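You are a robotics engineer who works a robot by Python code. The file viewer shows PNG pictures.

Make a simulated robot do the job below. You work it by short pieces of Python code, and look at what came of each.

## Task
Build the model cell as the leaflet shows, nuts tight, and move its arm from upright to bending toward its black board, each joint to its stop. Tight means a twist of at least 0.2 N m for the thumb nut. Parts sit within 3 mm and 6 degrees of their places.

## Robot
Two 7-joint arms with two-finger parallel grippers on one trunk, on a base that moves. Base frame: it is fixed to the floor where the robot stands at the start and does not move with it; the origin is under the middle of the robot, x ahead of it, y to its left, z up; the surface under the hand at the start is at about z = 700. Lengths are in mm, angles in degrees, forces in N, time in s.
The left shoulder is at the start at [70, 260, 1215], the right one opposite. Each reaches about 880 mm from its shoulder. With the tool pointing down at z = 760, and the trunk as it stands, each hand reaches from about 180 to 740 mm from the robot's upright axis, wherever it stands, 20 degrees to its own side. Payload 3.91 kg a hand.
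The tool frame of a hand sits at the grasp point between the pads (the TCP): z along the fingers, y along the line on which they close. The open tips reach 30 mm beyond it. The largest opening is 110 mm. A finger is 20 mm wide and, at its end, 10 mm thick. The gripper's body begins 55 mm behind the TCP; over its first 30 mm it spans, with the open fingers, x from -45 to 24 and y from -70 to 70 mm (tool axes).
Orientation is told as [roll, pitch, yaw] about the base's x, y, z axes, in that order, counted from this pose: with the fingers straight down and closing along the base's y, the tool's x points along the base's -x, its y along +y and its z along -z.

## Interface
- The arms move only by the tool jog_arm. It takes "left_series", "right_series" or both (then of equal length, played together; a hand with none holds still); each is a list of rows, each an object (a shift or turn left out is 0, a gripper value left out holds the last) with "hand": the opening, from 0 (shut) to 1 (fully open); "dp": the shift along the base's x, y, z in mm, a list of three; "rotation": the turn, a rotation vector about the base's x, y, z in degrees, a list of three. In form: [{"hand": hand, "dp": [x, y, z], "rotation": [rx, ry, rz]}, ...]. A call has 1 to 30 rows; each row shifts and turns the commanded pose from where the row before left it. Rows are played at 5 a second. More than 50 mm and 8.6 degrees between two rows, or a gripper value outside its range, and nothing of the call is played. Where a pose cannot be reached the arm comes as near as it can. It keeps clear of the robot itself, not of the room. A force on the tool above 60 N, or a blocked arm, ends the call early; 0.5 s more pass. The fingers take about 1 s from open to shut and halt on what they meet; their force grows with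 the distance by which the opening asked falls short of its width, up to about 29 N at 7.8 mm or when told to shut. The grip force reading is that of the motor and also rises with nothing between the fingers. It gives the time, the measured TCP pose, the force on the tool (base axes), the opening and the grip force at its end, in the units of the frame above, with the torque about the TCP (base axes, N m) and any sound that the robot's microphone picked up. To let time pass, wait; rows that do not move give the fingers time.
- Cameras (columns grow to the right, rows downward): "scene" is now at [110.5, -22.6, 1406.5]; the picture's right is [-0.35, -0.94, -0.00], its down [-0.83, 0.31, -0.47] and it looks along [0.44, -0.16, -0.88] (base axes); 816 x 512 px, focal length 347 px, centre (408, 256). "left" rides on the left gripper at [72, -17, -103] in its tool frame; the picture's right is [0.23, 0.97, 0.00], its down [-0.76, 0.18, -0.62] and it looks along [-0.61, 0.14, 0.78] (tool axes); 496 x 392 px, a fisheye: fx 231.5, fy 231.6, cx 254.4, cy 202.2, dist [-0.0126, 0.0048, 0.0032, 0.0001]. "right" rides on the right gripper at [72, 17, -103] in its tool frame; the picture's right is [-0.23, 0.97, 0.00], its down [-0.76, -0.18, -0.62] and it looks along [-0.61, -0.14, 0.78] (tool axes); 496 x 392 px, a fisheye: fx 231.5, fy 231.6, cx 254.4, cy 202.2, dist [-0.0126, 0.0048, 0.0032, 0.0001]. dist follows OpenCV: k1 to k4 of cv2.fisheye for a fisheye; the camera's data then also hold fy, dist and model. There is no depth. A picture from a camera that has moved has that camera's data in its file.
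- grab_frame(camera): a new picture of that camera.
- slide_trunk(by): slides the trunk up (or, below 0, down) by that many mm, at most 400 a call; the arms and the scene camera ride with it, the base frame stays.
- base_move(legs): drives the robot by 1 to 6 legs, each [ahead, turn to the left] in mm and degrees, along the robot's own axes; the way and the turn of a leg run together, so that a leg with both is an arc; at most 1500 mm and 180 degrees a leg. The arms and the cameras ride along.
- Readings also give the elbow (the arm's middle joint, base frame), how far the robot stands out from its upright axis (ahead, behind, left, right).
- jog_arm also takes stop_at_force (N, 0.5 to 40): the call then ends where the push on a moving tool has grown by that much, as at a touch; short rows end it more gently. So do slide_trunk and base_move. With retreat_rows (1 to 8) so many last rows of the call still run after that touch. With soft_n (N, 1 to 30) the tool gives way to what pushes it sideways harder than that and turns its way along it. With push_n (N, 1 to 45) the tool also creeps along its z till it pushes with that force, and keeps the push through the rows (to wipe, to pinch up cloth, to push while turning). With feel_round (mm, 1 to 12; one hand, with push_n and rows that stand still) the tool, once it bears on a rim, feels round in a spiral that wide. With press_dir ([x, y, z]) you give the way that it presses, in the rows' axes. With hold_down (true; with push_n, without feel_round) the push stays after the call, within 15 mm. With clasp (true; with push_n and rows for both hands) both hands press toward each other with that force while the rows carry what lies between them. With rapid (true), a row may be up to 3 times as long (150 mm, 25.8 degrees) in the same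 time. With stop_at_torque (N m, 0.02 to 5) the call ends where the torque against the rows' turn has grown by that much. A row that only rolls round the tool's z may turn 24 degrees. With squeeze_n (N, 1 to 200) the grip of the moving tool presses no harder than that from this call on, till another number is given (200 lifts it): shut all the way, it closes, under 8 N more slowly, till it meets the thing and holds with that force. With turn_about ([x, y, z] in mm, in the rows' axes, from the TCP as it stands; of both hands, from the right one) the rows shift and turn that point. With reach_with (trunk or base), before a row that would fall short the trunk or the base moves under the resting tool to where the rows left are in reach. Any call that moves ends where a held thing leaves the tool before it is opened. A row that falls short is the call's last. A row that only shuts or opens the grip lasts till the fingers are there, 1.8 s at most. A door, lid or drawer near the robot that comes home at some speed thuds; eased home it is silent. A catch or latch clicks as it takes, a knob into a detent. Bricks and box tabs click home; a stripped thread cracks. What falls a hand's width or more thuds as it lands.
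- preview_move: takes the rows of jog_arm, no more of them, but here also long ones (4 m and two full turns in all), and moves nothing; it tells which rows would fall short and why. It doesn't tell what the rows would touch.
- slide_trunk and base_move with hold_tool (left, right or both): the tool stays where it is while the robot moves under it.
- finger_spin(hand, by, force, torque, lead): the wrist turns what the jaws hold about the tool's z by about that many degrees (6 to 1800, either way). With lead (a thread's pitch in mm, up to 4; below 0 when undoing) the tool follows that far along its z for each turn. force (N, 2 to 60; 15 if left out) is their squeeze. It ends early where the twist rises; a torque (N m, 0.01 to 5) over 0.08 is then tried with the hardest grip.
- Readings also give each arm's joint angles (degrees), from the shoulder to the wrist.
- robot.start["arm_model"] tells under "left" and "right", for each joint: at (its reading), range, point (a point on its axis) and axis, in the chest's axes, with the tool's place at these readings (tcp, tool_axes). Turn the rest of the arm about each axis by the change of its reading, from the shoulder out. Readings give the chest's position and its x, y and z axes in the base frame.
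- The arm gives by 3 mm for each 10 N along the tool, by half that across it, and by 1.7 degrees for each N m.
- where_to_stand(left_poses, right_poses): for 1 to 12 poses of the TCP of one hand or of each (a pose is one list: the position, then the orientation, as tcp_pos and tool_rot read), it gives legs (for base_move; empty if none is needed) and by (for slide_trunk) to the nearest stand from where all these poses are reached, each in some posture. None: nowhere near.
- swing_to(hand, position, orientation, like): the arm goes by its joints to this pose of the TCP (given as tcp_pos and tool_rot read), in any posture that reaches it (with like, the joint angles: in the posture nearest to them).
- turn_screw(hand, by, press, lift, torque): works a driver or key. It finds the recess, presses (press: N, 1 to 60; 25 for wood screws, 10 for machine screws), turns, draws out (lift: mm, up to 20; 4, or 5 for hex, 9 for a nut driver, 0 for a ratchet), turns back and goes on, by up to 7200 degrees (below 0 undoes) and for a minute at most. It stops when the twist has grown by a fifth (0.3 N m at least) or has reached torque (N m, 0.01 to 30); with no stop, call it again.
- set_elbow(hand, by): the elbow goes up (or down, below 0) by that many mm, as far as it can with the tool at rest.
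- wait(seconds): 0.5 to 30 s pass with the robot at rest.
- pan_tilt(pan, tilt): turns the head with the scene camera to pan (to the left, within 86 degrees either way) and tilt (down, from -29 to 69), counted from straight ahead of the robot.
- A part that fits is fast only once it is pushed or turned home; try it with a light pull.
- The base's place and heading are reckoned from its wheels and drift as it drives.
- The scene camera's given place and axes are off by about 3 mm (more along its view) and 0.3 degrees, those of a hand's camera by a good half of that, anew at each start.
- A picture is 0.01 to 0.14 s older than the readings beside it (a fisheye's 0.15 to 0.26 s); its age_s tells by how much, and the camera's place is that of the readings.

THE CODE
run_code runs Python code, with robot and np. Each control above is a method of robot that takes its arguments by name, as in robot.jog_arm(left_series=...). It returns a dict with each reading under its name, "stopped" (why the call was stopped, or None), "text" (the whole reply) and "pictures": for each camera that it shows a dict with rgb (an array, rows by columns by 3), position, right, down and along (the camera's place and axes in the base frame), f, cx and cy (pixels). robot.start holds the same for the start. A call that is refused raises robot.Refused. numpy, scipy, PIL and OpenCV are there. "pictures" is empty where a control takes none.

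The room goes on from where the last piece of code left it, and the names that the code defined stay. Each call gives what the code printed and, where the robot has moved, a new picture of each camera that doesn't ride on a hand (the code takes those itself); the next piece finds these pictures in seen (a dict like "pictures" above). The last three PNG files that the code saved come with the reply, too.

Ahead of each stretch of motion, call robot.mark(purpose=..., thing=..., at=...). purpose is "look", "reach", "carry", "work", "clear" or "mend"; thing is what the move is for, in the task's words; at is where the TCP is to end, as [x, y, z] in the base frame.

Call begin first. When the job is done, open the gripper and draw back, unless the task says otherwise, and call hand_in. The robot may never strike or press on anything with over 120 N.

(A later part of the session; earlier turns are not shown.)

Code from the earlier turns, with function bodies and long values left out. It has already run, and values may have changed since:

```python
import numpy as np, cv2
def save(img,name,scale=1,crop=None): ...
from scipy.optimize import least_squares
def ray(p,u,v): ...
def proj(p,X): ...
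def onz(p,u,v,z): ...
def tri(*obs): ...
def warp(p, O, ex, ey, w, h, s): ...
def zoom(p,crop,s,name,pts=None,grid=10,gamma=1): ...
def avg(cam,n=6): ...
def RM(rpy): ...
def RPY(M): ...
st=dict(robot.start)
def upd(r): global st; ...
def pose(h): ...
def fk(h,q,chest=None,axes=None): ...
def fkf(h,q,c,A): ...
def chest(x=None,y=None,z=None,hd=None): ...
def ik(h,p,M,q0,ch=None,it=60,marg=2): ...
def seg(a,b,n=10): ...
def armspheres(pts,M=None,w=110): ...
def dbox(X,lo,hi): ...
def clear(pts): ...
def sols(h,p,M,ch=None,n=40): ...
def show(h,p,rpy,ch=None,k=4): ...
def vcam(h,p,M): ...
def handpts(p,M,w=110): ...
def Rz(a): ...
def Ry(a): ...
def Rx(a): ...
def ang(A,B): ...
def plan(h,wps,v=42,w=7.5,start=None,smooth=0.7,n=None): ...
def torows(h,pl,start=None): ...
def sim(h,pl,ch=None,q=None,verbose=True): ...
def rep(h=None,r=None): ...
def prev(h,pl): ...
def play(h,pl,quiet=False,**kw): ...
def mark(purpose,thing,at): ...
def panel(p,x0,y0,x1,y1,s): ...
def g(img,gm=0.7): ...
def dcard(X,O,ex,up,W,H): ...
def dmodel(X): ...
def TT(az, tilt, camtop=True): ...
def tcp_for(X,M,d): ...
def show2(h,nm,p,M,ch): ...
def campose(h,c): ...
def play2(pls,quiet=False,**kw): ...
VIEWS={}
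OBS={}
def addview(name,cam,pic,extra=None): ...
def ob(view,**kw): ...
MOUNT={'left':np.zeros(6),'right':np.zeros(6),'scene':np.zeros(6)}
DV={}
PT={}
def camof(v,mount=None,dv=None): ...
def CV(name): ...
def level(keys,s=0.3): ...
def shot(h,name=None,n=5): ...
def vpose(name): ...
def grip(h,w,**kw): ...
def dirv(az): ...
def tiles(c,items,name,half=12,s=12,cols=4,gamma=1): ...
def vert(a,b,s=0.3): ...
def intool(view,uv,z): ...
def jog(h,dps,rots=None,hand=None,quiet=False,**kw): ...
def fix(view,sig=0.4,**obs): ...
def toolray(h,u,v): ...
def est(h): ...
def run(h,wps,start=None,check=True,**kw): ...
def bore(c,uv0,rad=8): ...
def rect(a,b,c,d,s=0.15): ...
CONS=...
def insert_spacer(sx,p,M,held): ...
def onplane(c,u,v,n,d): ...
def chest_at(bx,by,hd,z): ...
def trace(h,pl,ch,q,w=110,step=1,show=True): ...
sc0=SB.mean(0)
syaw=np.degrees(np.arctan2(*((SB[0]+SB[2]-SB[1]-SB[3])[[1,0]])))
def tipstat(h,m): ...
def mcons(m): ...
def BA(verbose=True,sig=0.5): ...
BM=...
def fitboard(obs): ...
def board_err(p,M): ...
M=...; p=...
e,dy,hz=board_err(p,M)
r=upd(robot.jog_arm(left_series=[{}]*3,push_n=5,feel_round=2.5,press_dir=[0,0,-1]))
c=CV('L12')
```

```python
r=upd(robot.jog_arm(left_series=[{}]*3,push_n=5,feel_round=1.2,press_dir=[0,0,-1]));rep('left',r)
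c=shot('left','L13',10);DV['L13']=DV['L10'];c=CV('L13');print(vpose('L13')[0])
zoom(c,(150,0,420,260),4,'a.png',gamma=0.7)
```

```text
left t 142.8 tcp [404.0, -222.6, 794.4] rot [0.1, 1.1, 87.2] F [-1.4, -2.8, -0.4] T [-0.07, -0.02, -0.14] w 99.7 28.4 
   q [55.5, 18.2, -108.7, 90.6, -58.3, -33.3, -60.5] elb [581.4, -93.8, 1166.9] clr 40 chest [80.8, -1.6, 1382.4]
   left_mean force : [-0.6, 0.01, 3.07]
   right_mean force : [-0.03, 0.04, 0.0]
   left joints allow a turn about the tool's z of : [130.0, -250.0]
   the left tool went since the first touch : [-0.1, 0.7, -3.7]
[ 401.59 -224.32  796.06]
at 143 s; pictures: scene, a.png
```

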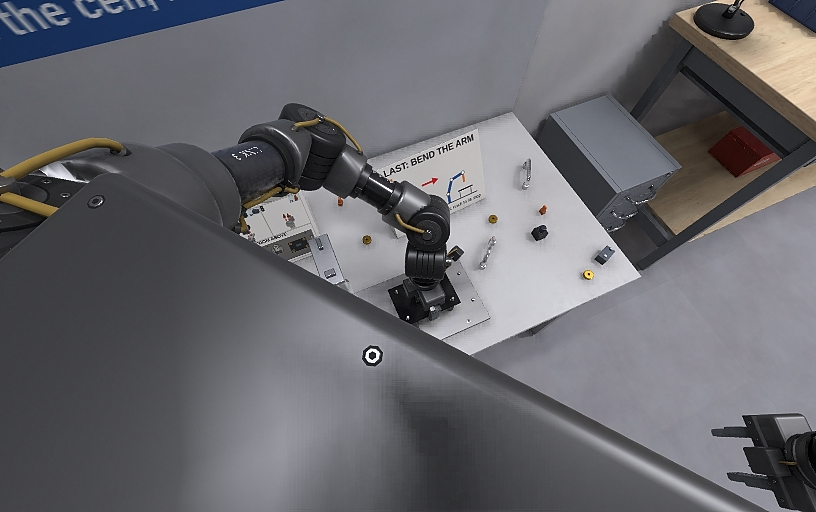

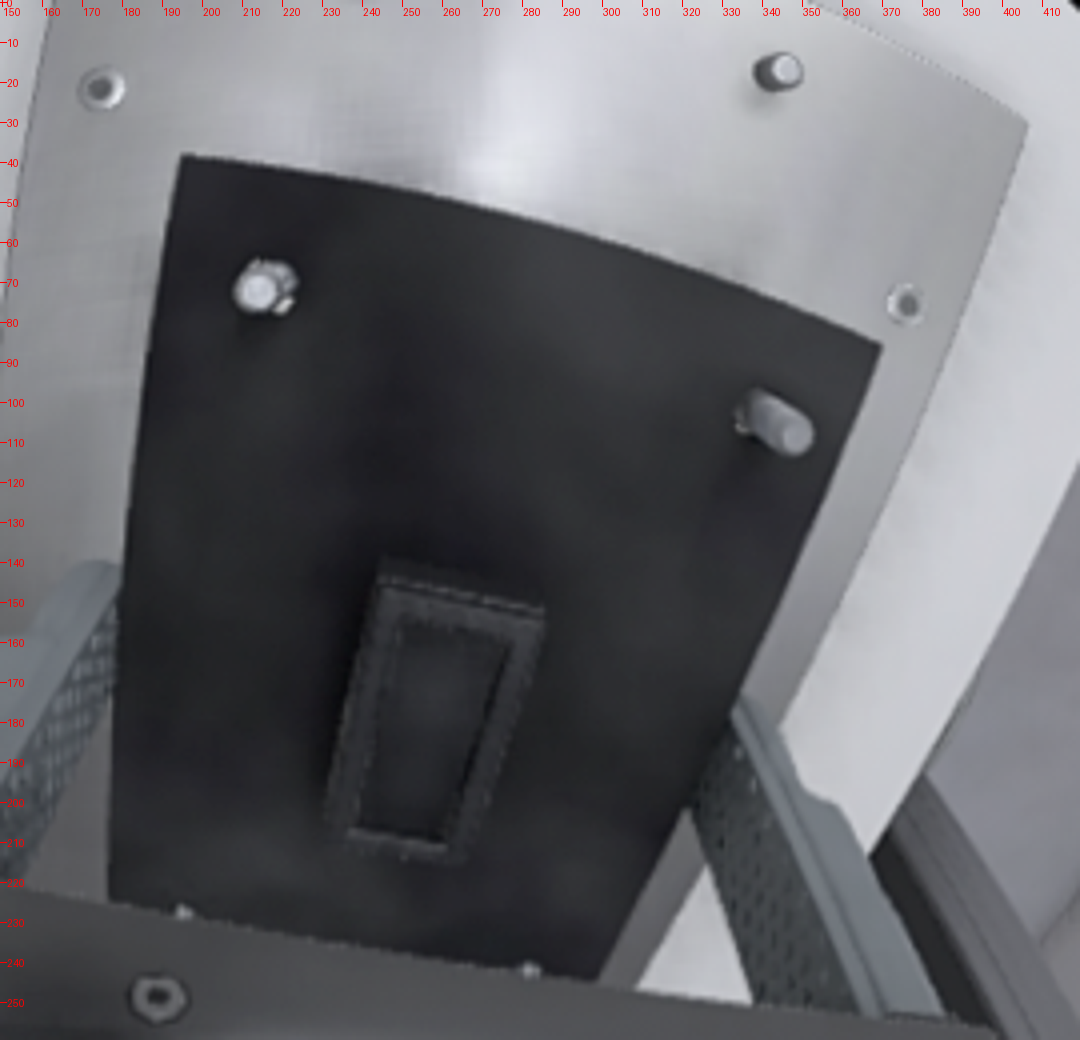

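```python
s=est('left');Mv=RM([0,0,87])
mark('clear','board',s[0]+[0,0,60])
grip('left',110)
r=run('left',[(s[0]+[0,0,30],None,None,15),(s[0]+[12,3,55],Mv,None,18)],start=s,check=False)
c=shot('left','L14',8);DV['L14']=DV['L10'];c=CV('L14')
for k in BM:PT['P'+k]=np.r_[sc0[:2],776]+Rz(syaw)@np.array([-BM[k][1],-BM[k][0],0])
zoom(c,(100,0,440,280),3.5,'a.png',gamma=0.7,pts=[PT['P'+k] for k in BM])
tiles(c,[(k,PT[k]) for k in['PbFR','PbNR','PbFL','PbNL','stud_FR_t','stud_NR_t','stud_FL_t','stud_NL_t']],'b.png',gamma=0.7)
```

```text
left t 143.5 tcp [403.8, -220.7, 792.9] rot [0.2, 1.0, 87.1] F [-0.3, 0.0, 0.0] T [0.0, -0.05, -0.02] w 109.9 0.1 
   q [55.4, 18.2, -108.7, 90.3, -58.1, -33.0, -61.0] elb [580.8, -90.2, 1163.2] clr 39 chest [81.2, -1.5, 1382.5]
   left_mean force : [0.15, -0.6, 0.69]
   right_mean force : [0.14, -0.04, 0.31]
   left joints allow a turn about the tool's z of : [130.0, -250.0]
left t 145.1 tcp [414.5, -219.7, 849.3] rot [0.3, -0.1, 87.0] F [-0.6, -0.1, -0.1] T [0.03, 0.03, -0.03] w 109.9 0.0 
   q [60.7, 20.7, -106.2, 99.9, -67.5, -31.2, -52.0] elb [602.9, -95.9, 1193.6] clr 71 chest [80.8, -1.5, 1382.5]
   left joints allow a turn about the tool's z of : [130.0, -230.0]
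at 145 s; pictures: scene, a.png, b.png
```

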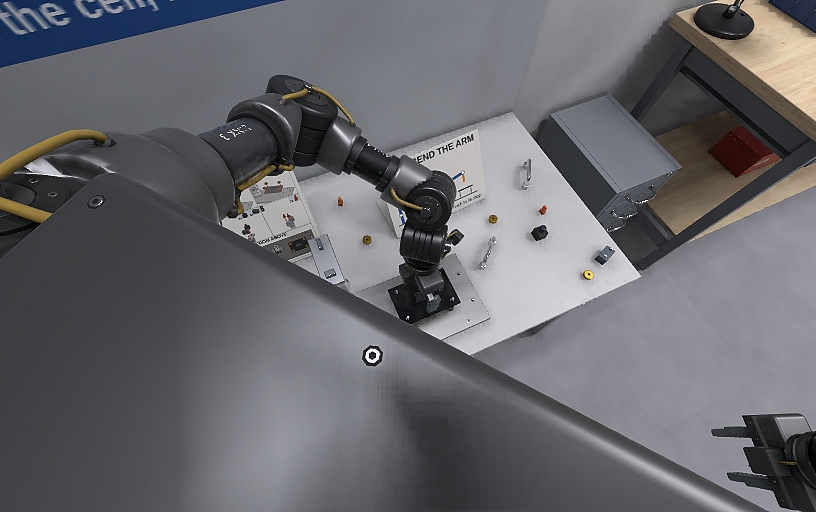

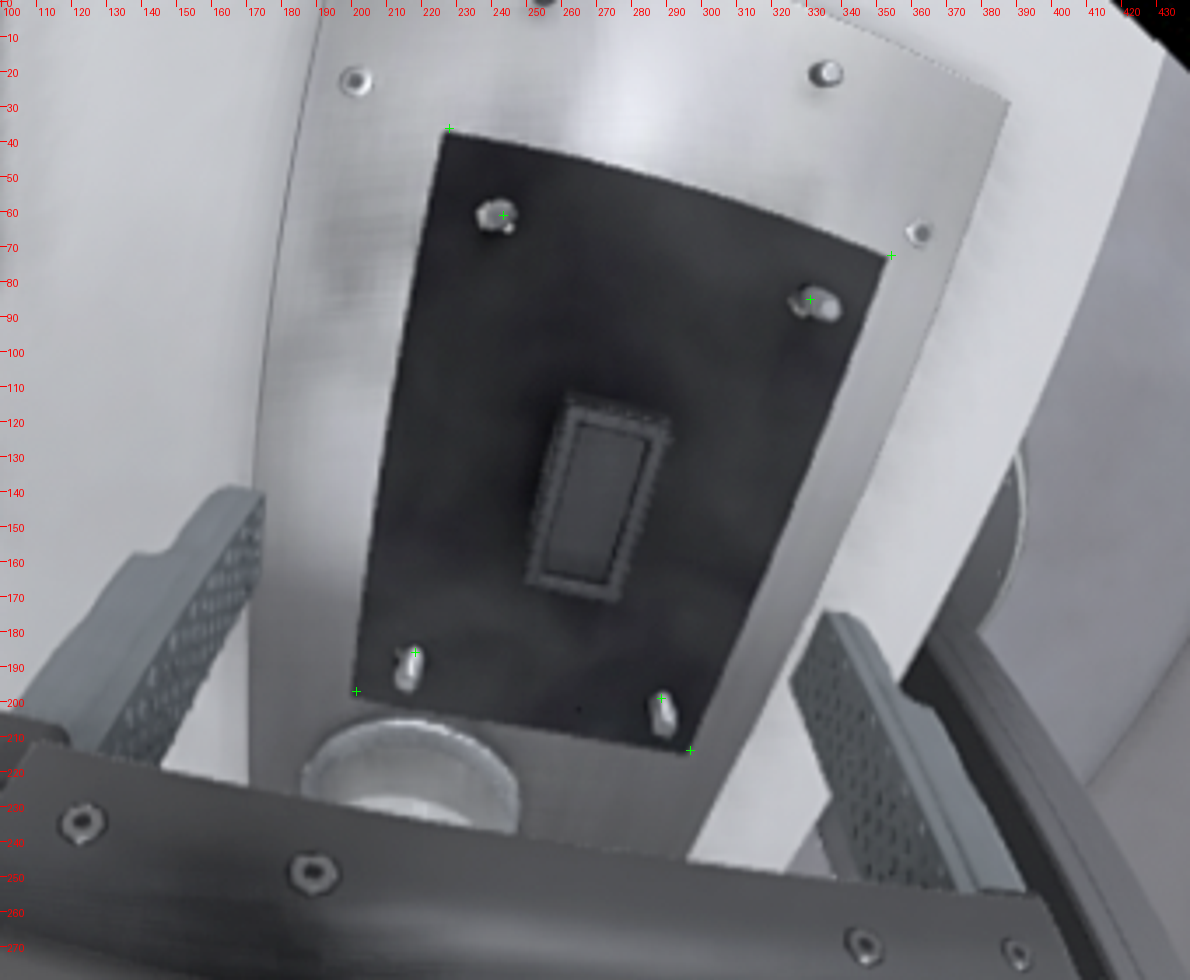

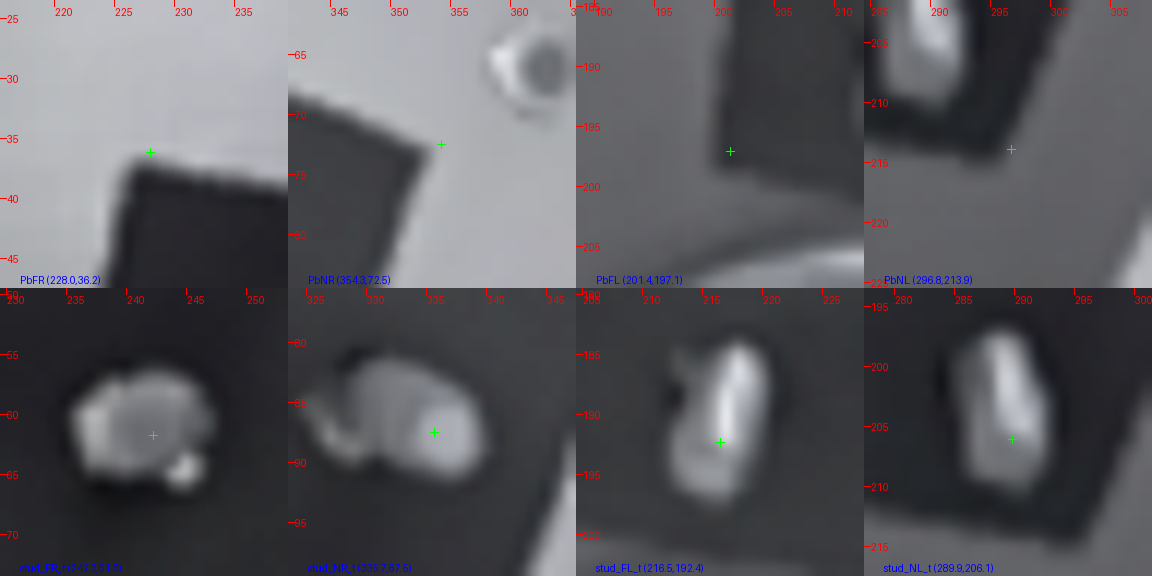

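```python
VIEWS['L14']['sig']=[4]*3+[.15]*2+[.4]
ob('L14',stud_FR_t=(241.7,62),stud_NR_t=(336.7,88.3),stud_FL_t=(215.4,194.3),stud_NL_t=(289,207.5),pinRN=(336,19.7),plateNR=(388,28.5))
ob('L8',pinRN=(333.8,13.7),plateNR=(393.3,23.8));ob('L7',plateNR=(396.3,9.5))
for k in [k for k in OBS if k[1] in('scrNR','cNR','pRN')]:del OBS[k]
CONS+=[vert('stud_NR_t','stud_NR_b'),vert('stud_NL_t','stud_NL_b'),level(['stud_FR_t','stud_FL_t','stud_NR_t','stud_NL_t'],0.15)]
import time;t0=time.time();BA(False);print(time.time()-t0,MOUNT)
for k in PT:
    if k[:3] in('stu','pin','nut'):print(k,PT[k].round(1))
s=est('left')
tn=np.r_[PT['nut1'][:2],775]
wps=[([500,-200,862],Mv,100,35),([595,-120,862],Mv,80,38),([595,25,862],Mv,60,40),([500,150,850],Mv,48,40),([360,165,810],Mv,48,35),(tn,Mv,48,20)]
pl=plan('left',wps,start=s);o=trace('left',pl,chest(),np.array(st['left_joint angles']),80,2)
print(robot.preview_move(left_series=torows('left',pl,s))['text'])
```

```text
16.22282385826111 {'left': array([ 3.69, -1.2 , -2.54, -0.07, -0.07,  0.06]), 'right': array([-0.1 ,  0.19,  1.49, -0.02, -0.03,  0.25]), 'scene': array([-0.33, -2.8 ,  1.74, -0.13, -0.04,  0.07])}
stud_NR_b [ 362.9 -281.8  711. ]
stud_FR_b [ 433.1 -285.7  711.2]
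stud_NL_b [ 369.4 -165.5  711.2]
stud_FL_b [ 439.5 -169.4  711.1]
pinRN [ 355.  -345.9  717.9]
pinRF [ 434.2 -350.   718.2]
pinLN [375.1  44.8 718.2]
pinLF [454.6  40.5 718.3]
nut1 [318.2 159.8 712.3]
nut2 [ 641.4 -171.   712.2]
nut3 [ 542.2 -526.8  712.3]
nut4 [ 278.9 -662.2  712.3]
stud_FR_t [ 433.  -285.5  786.3]
stud_FL_t [ 439.5 -169.6  786.3]
stud_NL_t [ 369.4 -165.6  786.3]
stud_NR_t [ 362.9 -281.9  786.4]
   [ 426. -218.  851.] [  61.   22. -106.  100.  -67.  -31.  -53.] e0 clr 73 93 [ 609.  -91. 1201.]
   [ 481. -203.  859.] [  63.   30. -106.  101.  -65.  -28.  -61.] e0 clr 76 75 [ 641.  -56. 1219.]
   [ 540. -166.  862.] [  64.   39. -107.  102.  -61.  -26.  -70.] e0 clr 54 37 [ 670.   -1. 1238.]
   [ 587. -115.  862.] [  64.   49. -108.  103.  -56.  -25.  -80.] e0 clr 55 52 [ 688.   59. 1254.]
   [595. -41. 862.] [  61.   59. -109.  109.  -50.  -28.  -86.] e0 clr 55 56 [ 693.  127. 1266.]
   [585.  32. 861.] [  56.   68. -112.  115.  -42.  -31.  -94.] e0 clr 66 60 [ 686.  189. 1280.]
   [543.  93. 855.] [  48.   74. -115.  121.  -30.  -38. -102.] e0 clr 90 45 [ 673.  230. 1283.]
   [493. 145. 847.] [  37.   75. -120.  124.  -11.  -45. -114.] e0 clr 127 80 [ 659.  255. 1274.]
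   [431. 157. 830.] [  26.   68. -122.  124.    7.  -54. -123.] e0 clr 137 89 [ 644.  248. 1228.]
   [369. 163. 811.] [  16.   59. -123.  122.   27.  -60. -136.] e0 clr 148 95 [ 610.  244. 1170.]
   [334. 162. 788.] [  11.   52. -123.  118.   34.  -62. -139.] e0 clr 156 104 [ 582.  235. 1133.]
   [318. 160. 775.] [  10.   49. -123.  115.   34.  -63. -138.] e0 clr 161 110 [ 569.  229. 1117.]
   [318. 160. 775.] [  10.   49. -123.  115.   34.  -63. -138.] e0 clr 161 110 [ 569.  229. 1117.]
every row is in reach
at 145 s; pictures: scene
```

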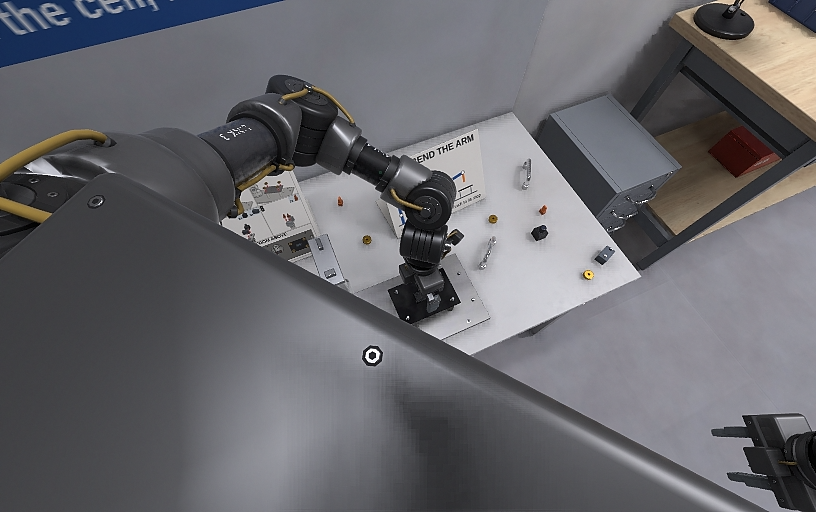

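```python
wps=[([520,-205,862],Mv,100,35),([600,-125,862],Mv,80,38),([600,35,862],Mv,60,40),([505,155,850],Mv,48,40),([360,165,810],Mv,48,35),(tn,Mv,48,20)]
mark('reach','thumb nut',tn)
r=run('left',wps,start=s,check=False)
c=shot('left','L15',8)
zoom(c,(0,0,496,300),2.6,'a.png',pts=[PT[k] for k in PT if k[:2] in('pl','pi','nu','ri')],grid=20,gamma=0.8)
tiles(c,[('nut1',PT['nut1'])],'b.png',half=28,s=12)
```

```text
left t 150.1 tcp [318.7, 161.8, 775.1] rot [-0.2, 0.0, 86.9] F [-0.5, -1.1, 0.2] T [-0.03, 0.04, 0.0] w 48.0 0.0 
   q [10.5, 49.1, -123.4, 114.7, 33.8, -62.5, -137.8] elb [568.7, 229.5, 1118.1] clr 161 chest [80.7, -1.2, 1382.7]
   left joints allow a turn about the tool's z of : [50.0, -360.0]
at 150 s; pictures: scene, a.png, b.png
```

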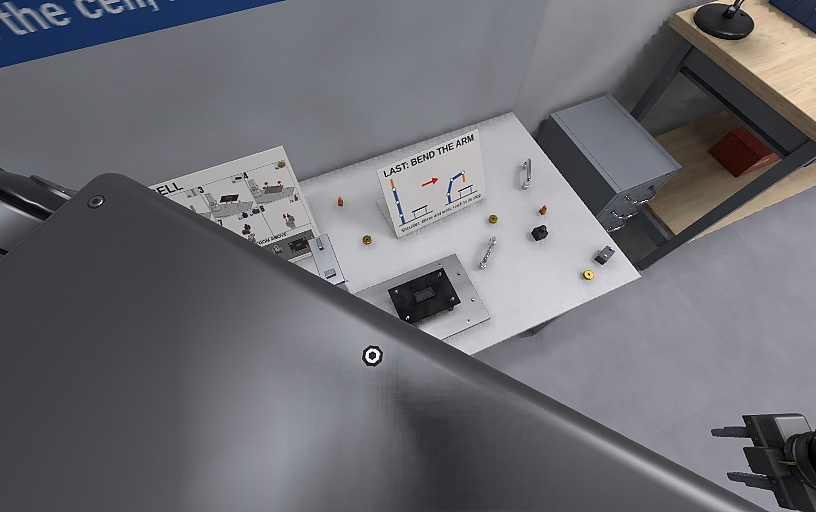

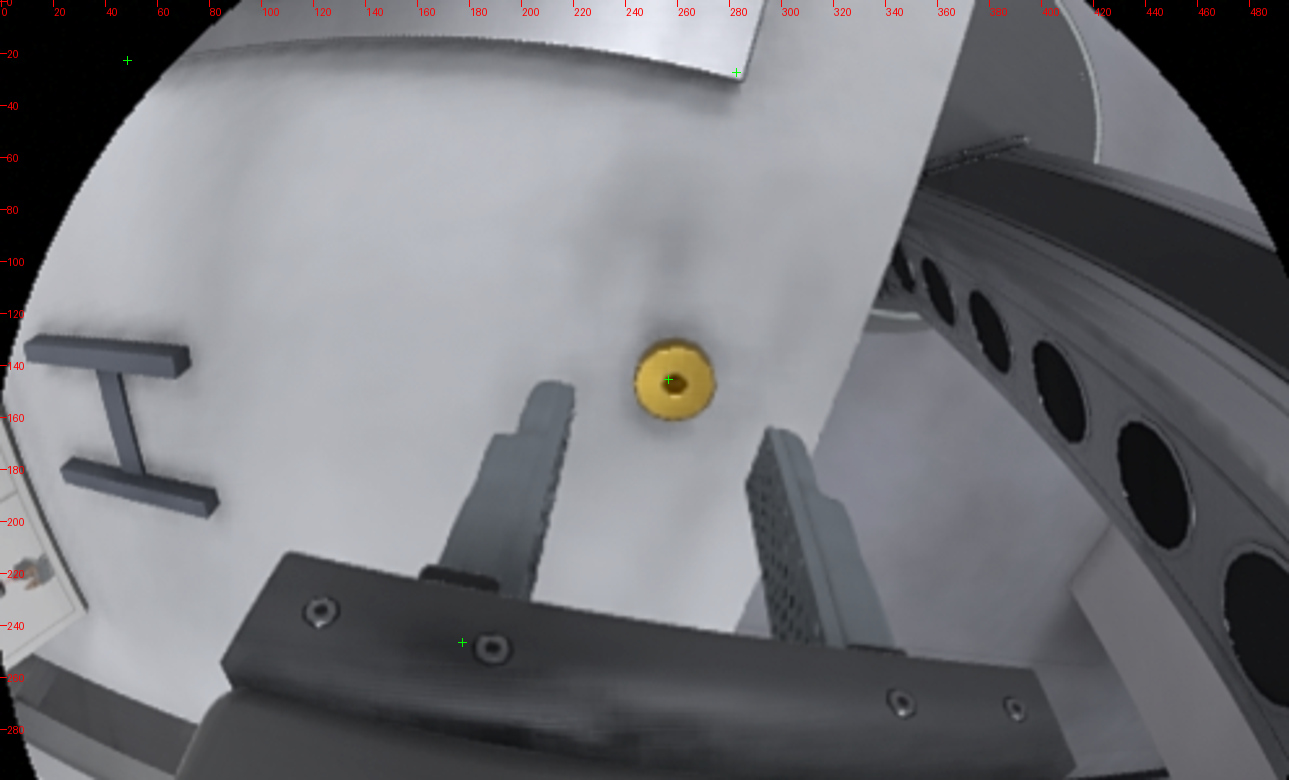

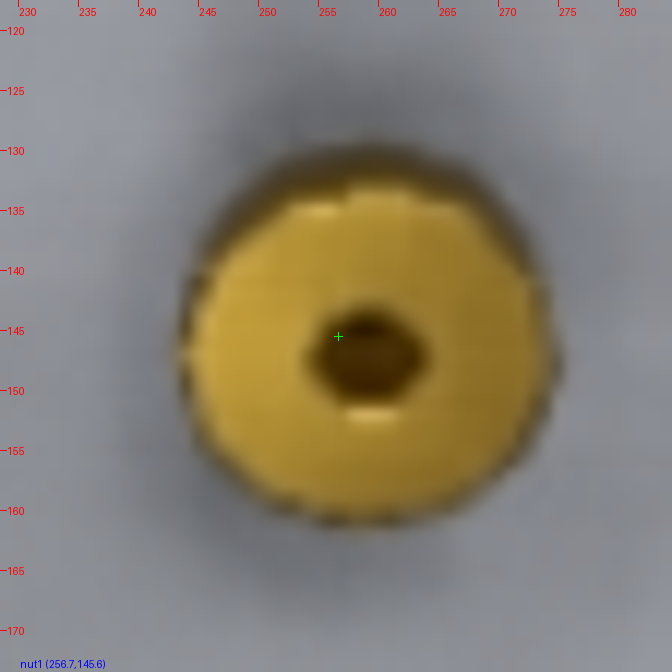

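```python
p,M=vpose('L15');X=onz(CV('L15'),259.2,147.5,712.2);print(X,p)
tn=np.r_[X[:2],732.5];d=tn-p
jog('left',[[d[0],d[1],d[2]*0.35],[0,0,d[2]*0.35],[0,0,d[2]*0.2],[0,0,d[2]*0.1]],hand=[44,40,38,38])
c=shot('left','L16',8)
tiles(c,[('nut1',X)],'b.png',half=45,s=9)
def blob(c,uv0,rad,kind='dark'):
    gI=c['rgb'].astype(float).mean(2);uv=np.array(uv0,float);V,U=np.mgrid[:gI.shape[0],:gI.shape[1]]
    for i in range(5):
        rr=np.hypot(U-uv[0],V-uv[1]);m=rr<rad;hi=np.median(gI[(rr>rad)&(rr<rad+3)]);lo=np.percentile(gI[m],15)
        w=np.clip(((hi-gI)/(hi-lo)-0.2)/0.5,0,1)*m;uv=np.array([(w*U).sum(),(w*V).sum()])/w.sum()
    return uv
uv=blob(c,proj(c,X),9);print(uv,intool('L16',uv,712.2))
```

```text
[315.92 161.13 712.2 ] [319.15 160.75 775.42]
left t 151.3 tcp [315.3, 160.6, 731.1] rot [0.0, -0.1, 86.9] F [-0.1, 0.4, -0.4] T [-0.01, -0.02, -0.02] w 37.9 0.1 
   q [9.3, 45.8, -119.8, 105.4, 23.7, -58.0, -128.7] elb [553.9, 217.3, 1100.2] clr 158 chest [80.7, -1.3, 1382.7]
   left joints allow a turn about the tool's z of : [60.0, -360.0]
[252.44 175.38] [-0.07 -1.84 19.1 ]
at 151 s; pictures: scene, b.png
```

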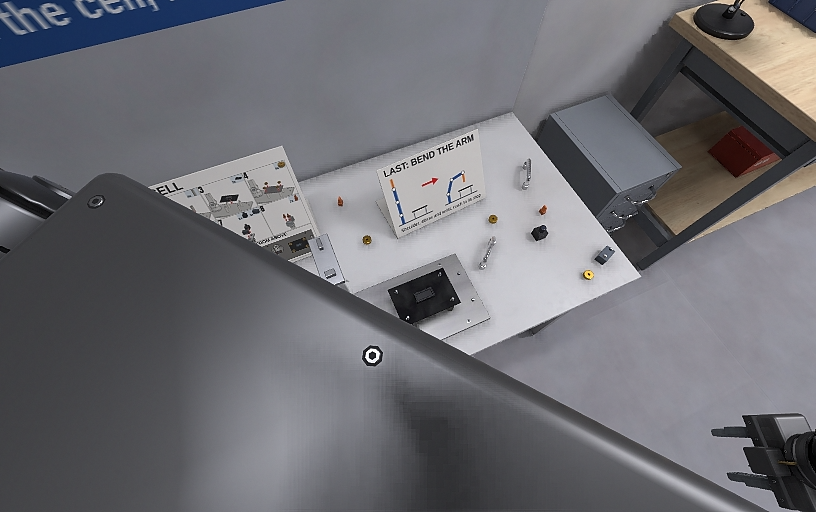

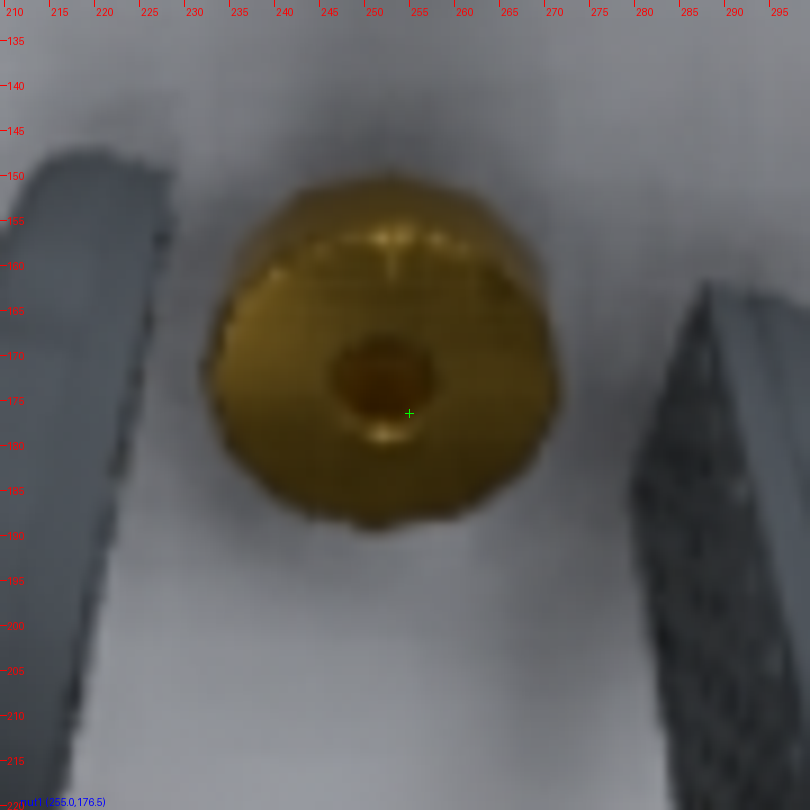

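```python
grip('left',0)
c=shot('left','L17',10)
p,M=vpose('L17');print(p)
zoom(c,(222,138,286,202),15,'b.png',pts=[p+M@np.r_[12.5*dirv(a)[:2],20] for a in range(0,360,20)]+[p+M@[0,0,20]]+[p+M@np.r_[12.5*dirv(a)[:2],31] for a in range(-80,81,20)],gamma=0.55)
```

```text
left t 152.0 tcp [315.2, 160.5, 731.1] rot [0.0, -0.1, 86.9] F [0.4, 0.4, -0.1] T [0.02, -0.01, -0.02] w 24.6 29.3 
   q [9.3, 45.8, -119.8, 105.4, 23.7, -58.0, -128.7] elb [552.3, 222.1, 1101.8] clr 158 chest [80.9, -1.2, 1382.7]
   left_mean force : [0.2, -0.11, 0.2]
   right_mean force : [0.05, -0.02, 0.2]
   left joints allow a turn about the tool's z of : [60.0, -360.0]
[315.72 160.55 731.3 ]
at 152 s; pictures: scene, b.png
```

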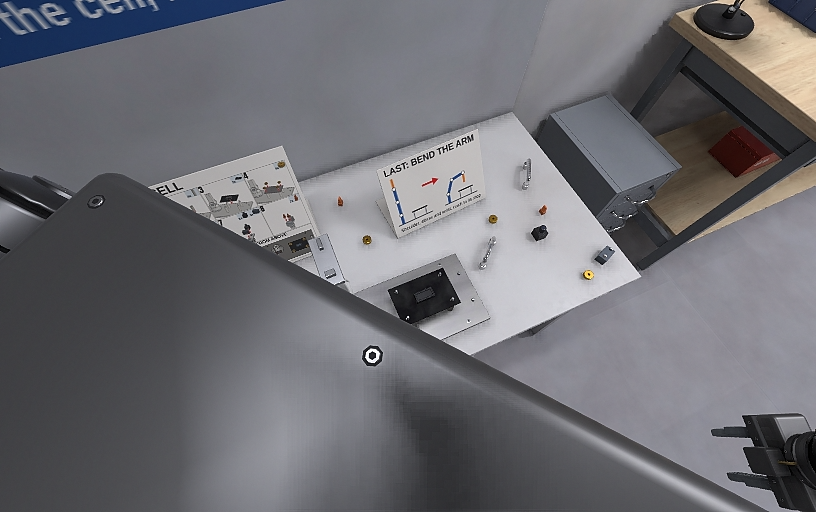

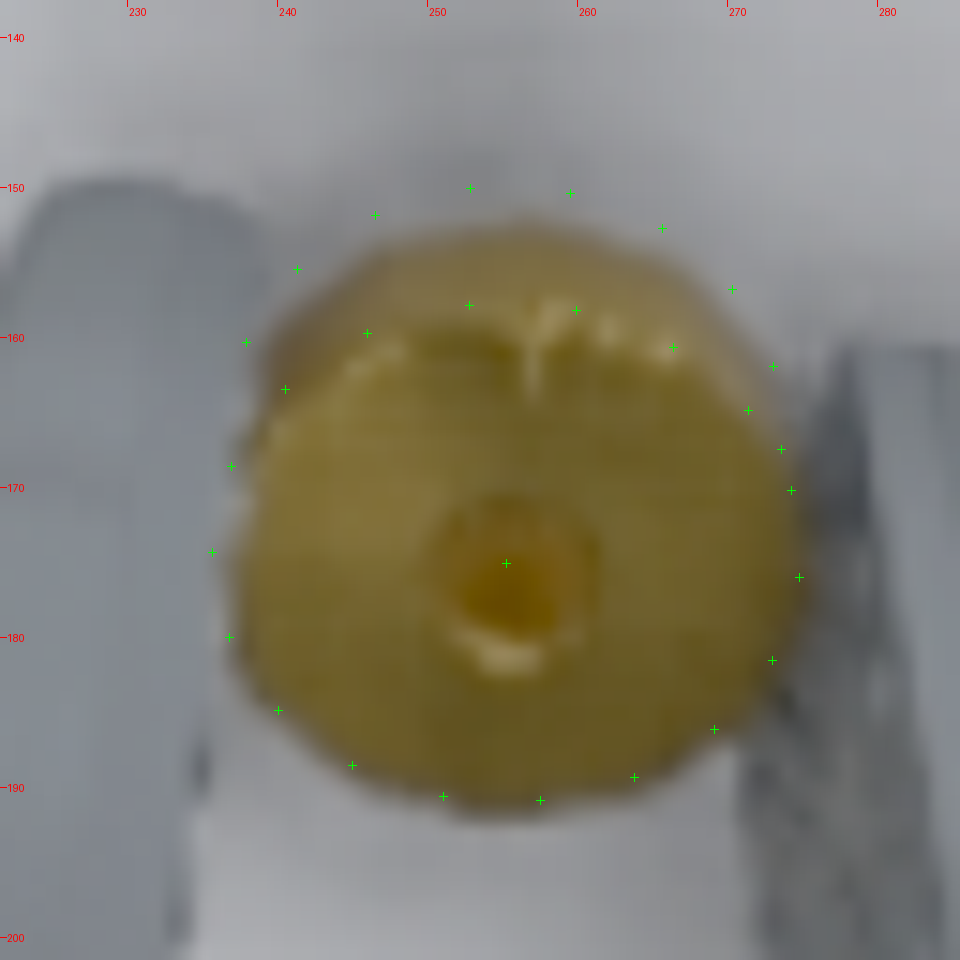

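```python
nutT=intool('L17',(255.6,176.4),712.2);print(nutT)
s=est('left')
t1=np.r_[PT['stud_NR_t'][:2]+[1,17],826]
wps=[(s[0]+[5,0,45],Mv,None,22),([380,165,815],Mv,None,35),([505,155,850],Mv,None,40),([600,35,862],Mv,None,40),([600,-125,862],Mv,None,38),([510,-225,858],Mv,None,35),(t1+[25,5,14],Mv,None,32),(t1,Mv,None,14)]
mark('carry','thumb nut',t1)
r=run('left',wps,start=s)
c=shot('left','L18',8)
zoom(c,(0,0,496,300),2.6,'a.png',pts=[PT[k] for k in PT if k[:2] in('pl','pi','st','Pb')],grid=20,gamma=0.8)
tiles(c,[(k,PT[k]) for k in['stud_NR_t','stud_FR_t','pinRN','pinRF','plateNR','plateFR','PbNR','PbFR']],'b.png',gamma=0.7)
```

```text
[-0.36  0.28 19.1 ]
sim 28 rows; arm clr 60 hand clr 46 err 0.1 [  58.   10. -105.   88.  -67.  -31.  -53.] [ 547. -140. 1175.]
left t 158.1 tcp [363.0, -265.2, 826.0] rot [0.0, 0.1, 86.9] F [0.8, -0.3, -0.4] T [0.03, -0.01, -0.03] w 24.5 28.8 
   q [57.6, 10.0, -105.0, 87.9, -67.4, -31.1, -53.1] elb [549.3, -137.8, 1175.7] clr 65 chest [79.9, -0.2, 1383.9]
   left joints allow a turn about the tool's z of : [140.0, -230.0]
at 158 s; pictures: scene, a.png, b.png
```

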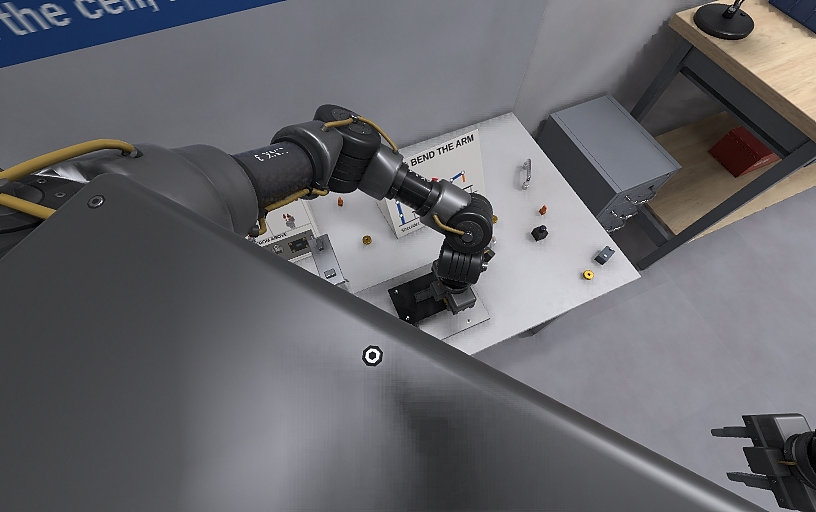

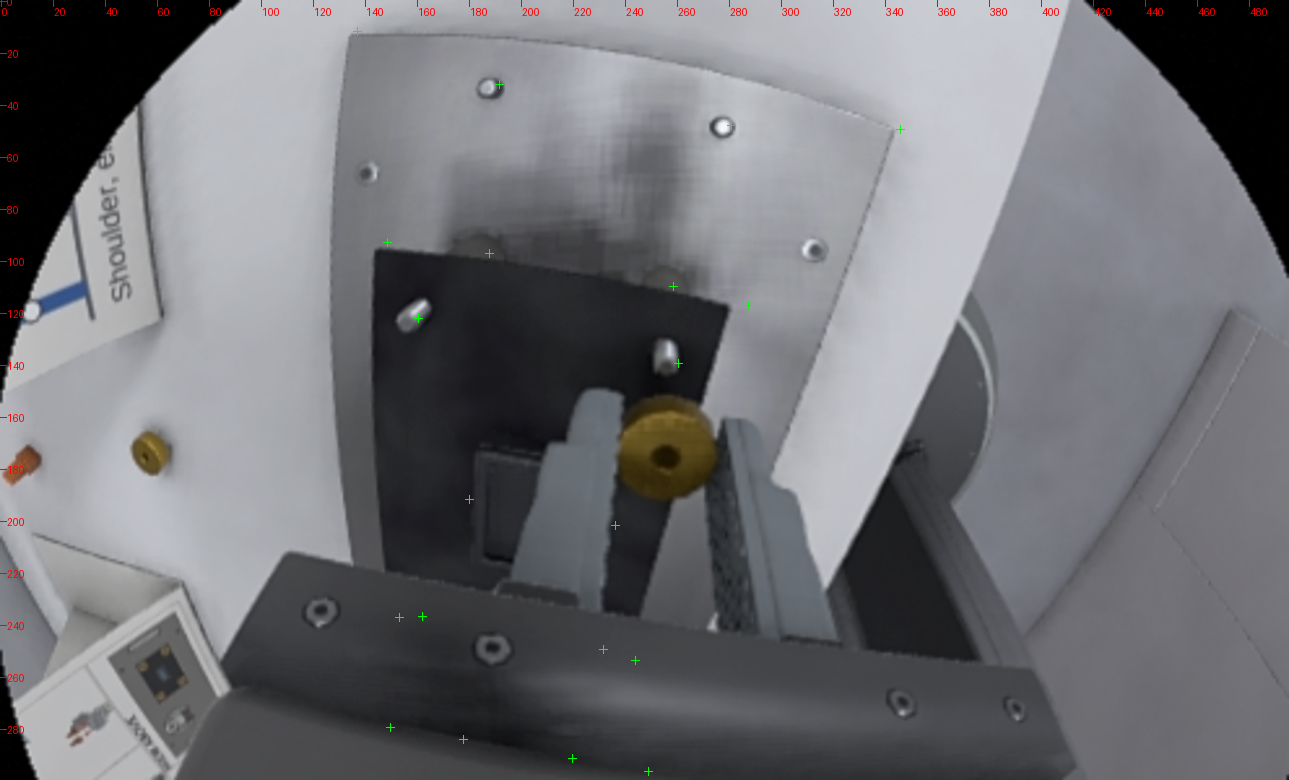

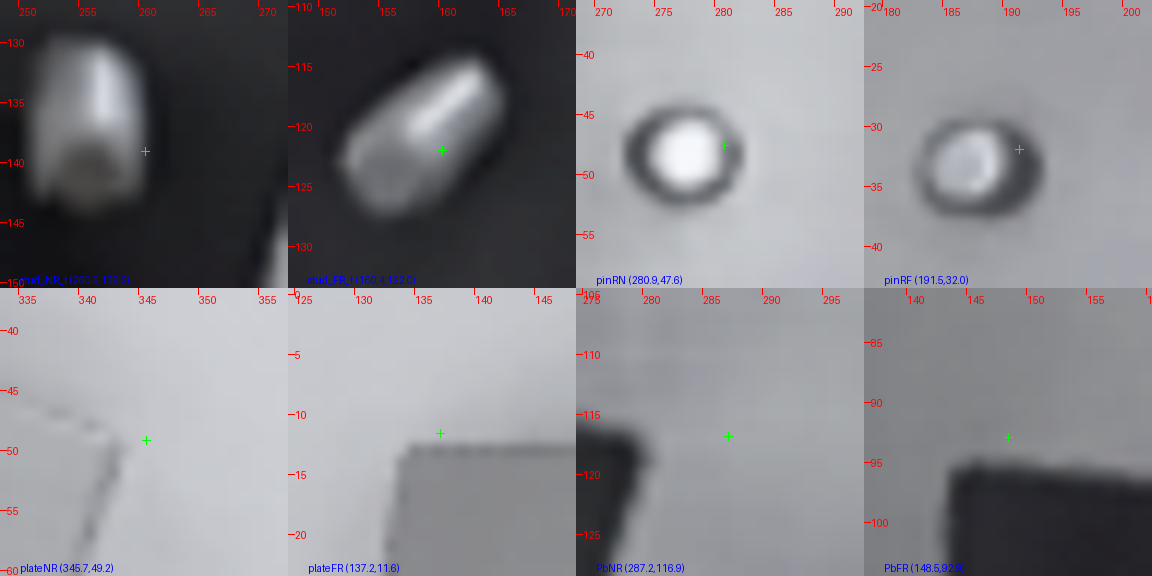

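```python
VIEWS['L18']['sig']=[4]*3+[.15]*2+[.4]
p,M=fix('L18',sig=0.3,stud_NR_t=(255.8,140.8),stud_FR_t=(155.6,124),pinRN=(277.8,48.2),pinRF=(186.8,33.4),plateNR=(343.5,49.2),plateFR=(133.7,12.4),PbNR=(279.9,116.8),PbFR=(143.6,95))
del OBS[('L18','PbNR')],OBS[('L18','PbFR')]
print(p,RPY(M));nb=np.r_[nutT[:2],31];print('nut foot',p+M@nb,PT['stud_NR_t'])
c18=CV('L18')
d=PT['stud_NR_t']+[0,0,4]-(p+M@nb)
jog('left',[d*0.45,d*0.4,d*0.15])
c=shot('left','L19',8);DV['L19']=DV['L18'];c=CV('L19')
tiles(c,[(k,PT[k]) for k in['stud_NR_t','stud_FR_t','pinRN','pinRF','plateNR','plateFR','PbNR','PbFR']],'b.png',gamma=0.7)
```

```text
fix L18 [-3.84 -1.42 -0.81  0.18 -0.24 -0.02] res [-0.9 -0.3 -0.3 -0.3 -0.9 -0.2  0.5 -0.4 -0.8 -0.1 -0.   0.5  2.   1.2  0.1 -0.3]
[ 359.84 -266.59  825.71] [-0.22 -0.22 86.93]
nut foot [ 359.7  -266.1   794.71] [ 362.87 -281.86  786.36]
left t 159.0 tcp [366.7, -281.1, 821.6] rot [0.0, 0.1, 86.9] F [0.1, 0.3, 0.0] T [0.01, 0.02, -0.02] w 24.5 29.1 
   q [57.9, 8.6, -104.8, 83.6, -66.2, -29.4, -56.2] elb [542.3, -143.4, 1178.5] clr 67 chest [79.8, -0.3, 1383.9]
   left joints allow a turn about the tool's z of : [140.0, -240.0]
at 159 s; pictures: scene, b.png
```

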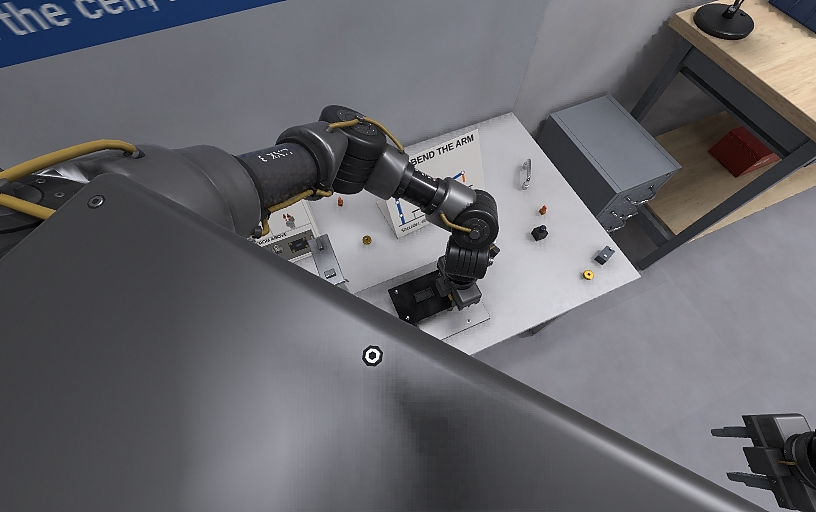

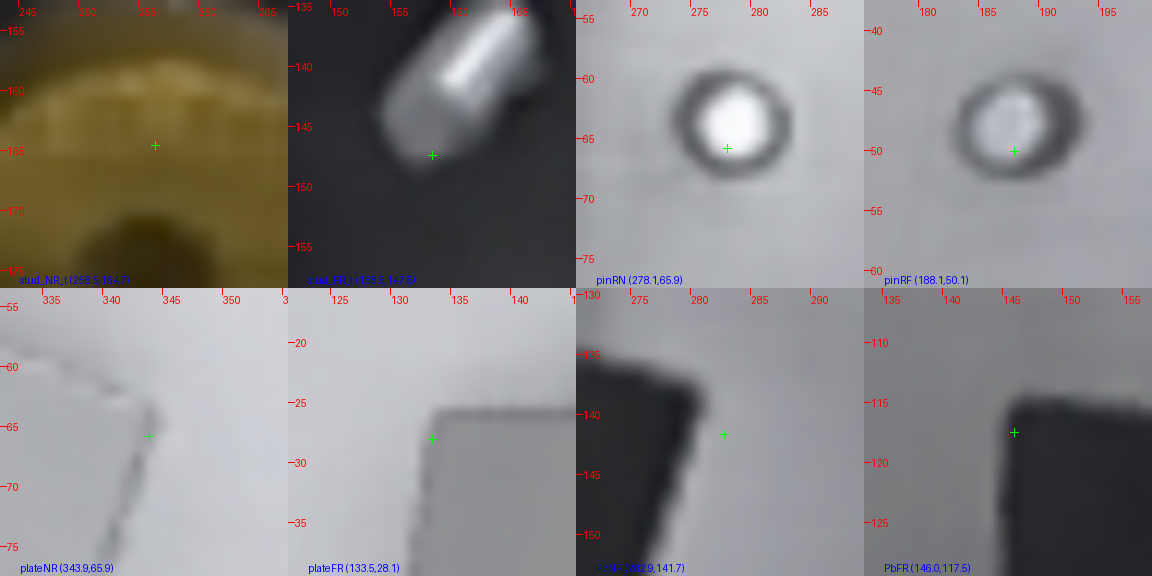

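```python
def gray(img):return img.astype(np.float32).mean(2)
def track(new,ref,lms,half=7,srch=7,verbose=True):
    """lms: {key: pixel in ref}; finds them in view new and fixes its pose"""
    cr=CV(ref);gr=gray(cr['rgb']);obs={}
    for it in range(2):
        cn=CV(new);gn=gray(cn['rgb']);obs={};Xs={}
        for k,uvr in lms.items():
            X=onz(cr,*uvr,PT[k][2]) if k in PT else onz(cr,*uvr[:2],uvr[2]);u0=proj(cn,X)
            if not(4<u0[0]<492 and 4<u0[1]<388):continue
            # local affine new->ref
            B=np.array([proj(cr,onz(cn,u0[0]+a,u0[1]+b,X[2])) for a,b in((0,0),(1,0),(0,1))]);A=np.stack([B[1]-B[0],B[2]-B[0]],1)
            S_=4;g=np.arange(-half*S_,half*S_+1)/S_;dx,dy=np.meshgrid(g,g)
            tp=cv2.remap(gr,(B[0,0]+A[0,0]*dx+A[0,1]*dy).astype(np.float32),(B[0,1]+A[1,0]*dx+A[1,1]*dy).astype(np.float32),cv2.INTER_CUBIC)
            g=np.arange(-(half+srch)*S_,(half+srch)*S_+1)/S_;dx,dy=np.meshgrid(g,g)
            im=cv2.remap(gn,(u0[0]+dx).astype(np.float32),(u0[1]+dy).astype(np.float32),cv2.INTER_CUBIC)
            sc_=cv2.matchTemplate(im,tp,cv2.TM_CCOEFF_NORMED);_,mx,_,loc=cv2.minMaxLoc(sc_)
            if mx>0.75:obs[k]=(u0+np.array(loc)/S_-srch,mx);Xs[k]=X
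        v=VIEWS[new];X=np.array([Xs[k] for k in obs]);uv=np.array([obs[k][0] for k in obs]);d0=DV.get(ref,np.zeros(6))
        f=lambda d:np.r_[((proj(camof(v,None,d),X)-uv)/0.3).ravel(),(d-d0)/np.array([3]*3+[.15,.15,.25])]
        s=least_squares(f,d0,loss='soft_l1');DV[new]=s.x
    if verbose:print('track',new,s.x,{k:(round(obs[k][1],2),(s.fun[2*i:2*i+2]*.3).round(1).tolist()) for i,k in enumerate(obs)})
    return vpose(new)
LM18=dict(stud_FR_t=(155.6,124),pinRN=(277.8,48.2),pinRF=(186.8,33.4),plateNR=(343.5,49.2),plateFR=(133.7,12.4),PbFR=(143.6,95),PbNR=(279.9,116.8),s1=(312.5,95.5,711),s2=(140.5,66.5,711))
tgtNR=onz(c18,255.8,140.8,786.4);print(tgtNR)
p,M=track('L19','L18',LM18);e=tgtNR-(p+M@nb);print(e)
jog('left',[[e[0],e[1],-1.5]],quiet=True)
c=shot('left','L20',6);DV['L20']=DV['L19'];p,M=track('L20','L18',LM18);e=tgtNR-(p+M@nb);print(e,st['left_force'])
```

```text
[ 362.25 -281.76  786.4 ]
track L19 [-4.69  0.93 -0.74  0.2  -0.29 -0.01] {'stud_FR_t': (0.98, [0.2, -0.2]), 'pinRN': (0.97, [-0.1, -0.3]), 'pinRF': (0.96, [-0.0, 0.0]), 'plateNR': (0.96, [-0.0, 0.2]), 'plateFR': (0.99, [0.2, 0.0]), 'PbFR': (1.0, [-0.3, 0.3]), 'PbNR': (0.99, [0.1, 0.0]), 's1': (0.96, [-0.0, -0.0]), 's2': (0.95, [-0.2, -0.0])}
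[-0.48 -2.19 -3.73]
track L20 [-4.06 -2.13 -0.02  0.07 -0.26  0.04] {'stud_FR_t': (0.97, [0.5, -0.2]), 'pinRN': (0.95, [-0.1, -0.0]), 'pinRF': (0.95, [0.2, 0.0]), 'plateNR': (0.97, [0.2, -0.5]), 'plateFR': (0.99, [0.2, 0.1]), 'PbFR': (0.99, [-0.3, 0.5]), 'PbNR': (0.99, [-0.0, 0.2]), 's1': (0.95, [-0.3, -0.0]), 's2': (0.96, [-0.3, -0.2])}
[-0.39  2.27 -2.28] [0.3, 0.5, -0.8]
at 160 s; pictures: scene
```

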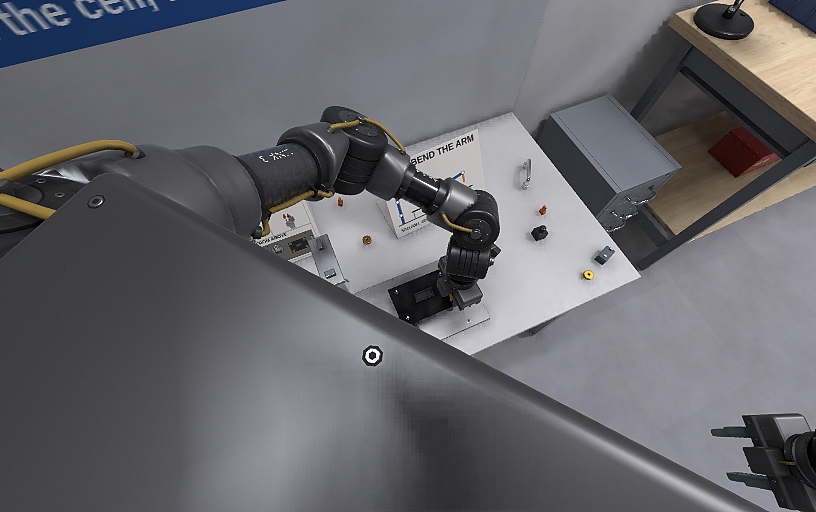

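```python
print(st['left_tcp_pos'],VIEWS['L20']['p'],VIEWS['L20']['pic']['age_s'],VIEWS['L19']['p'])
r=upd(robot.wait(seconds=0.6));print(st['time'],st['left_tcp_pos'])
c=shot('left','L21',6);DV['L21']=DV['L20'];p,M=track('L21','L18',LM18);e=tgtNR-(p+M@nb);print(e,VIEWS['L21']['p'])
```

```text
[366.8, -282.2, 819.7] [ 366.84 -282.34  819.7 ] 0.231 [ 367.51 -280.97  821.88]
160.4 [366.9, -282.0, 819.6]
track L21 [-3.8  -1.86 -0.19  0.06 -0.3   0.01] {'stud_FR_t': (0.98, [0.3, 0.0]), 'pinRN': (0.95, [-0.0, -0.2]), 'pinRF': (0.96, [0.0, 0.0]), 'plateNR': (0.95, [-0.0, 0.3]), 'plateFR': (0.99, [0.0, 0.0]), 'PbFR': (0.99, [-0.2, 0.3]), 'PbNR': (0.99, [-0.0, 0.0]), 's1': (0.97, [-0.0, -0.2]), 's2': (0.97, [0.0, -0.3])}
[-0.77  1.83 -2.01] [ 366.94 -282.18  819.6 ]
at 160 s; pictures: scene
```

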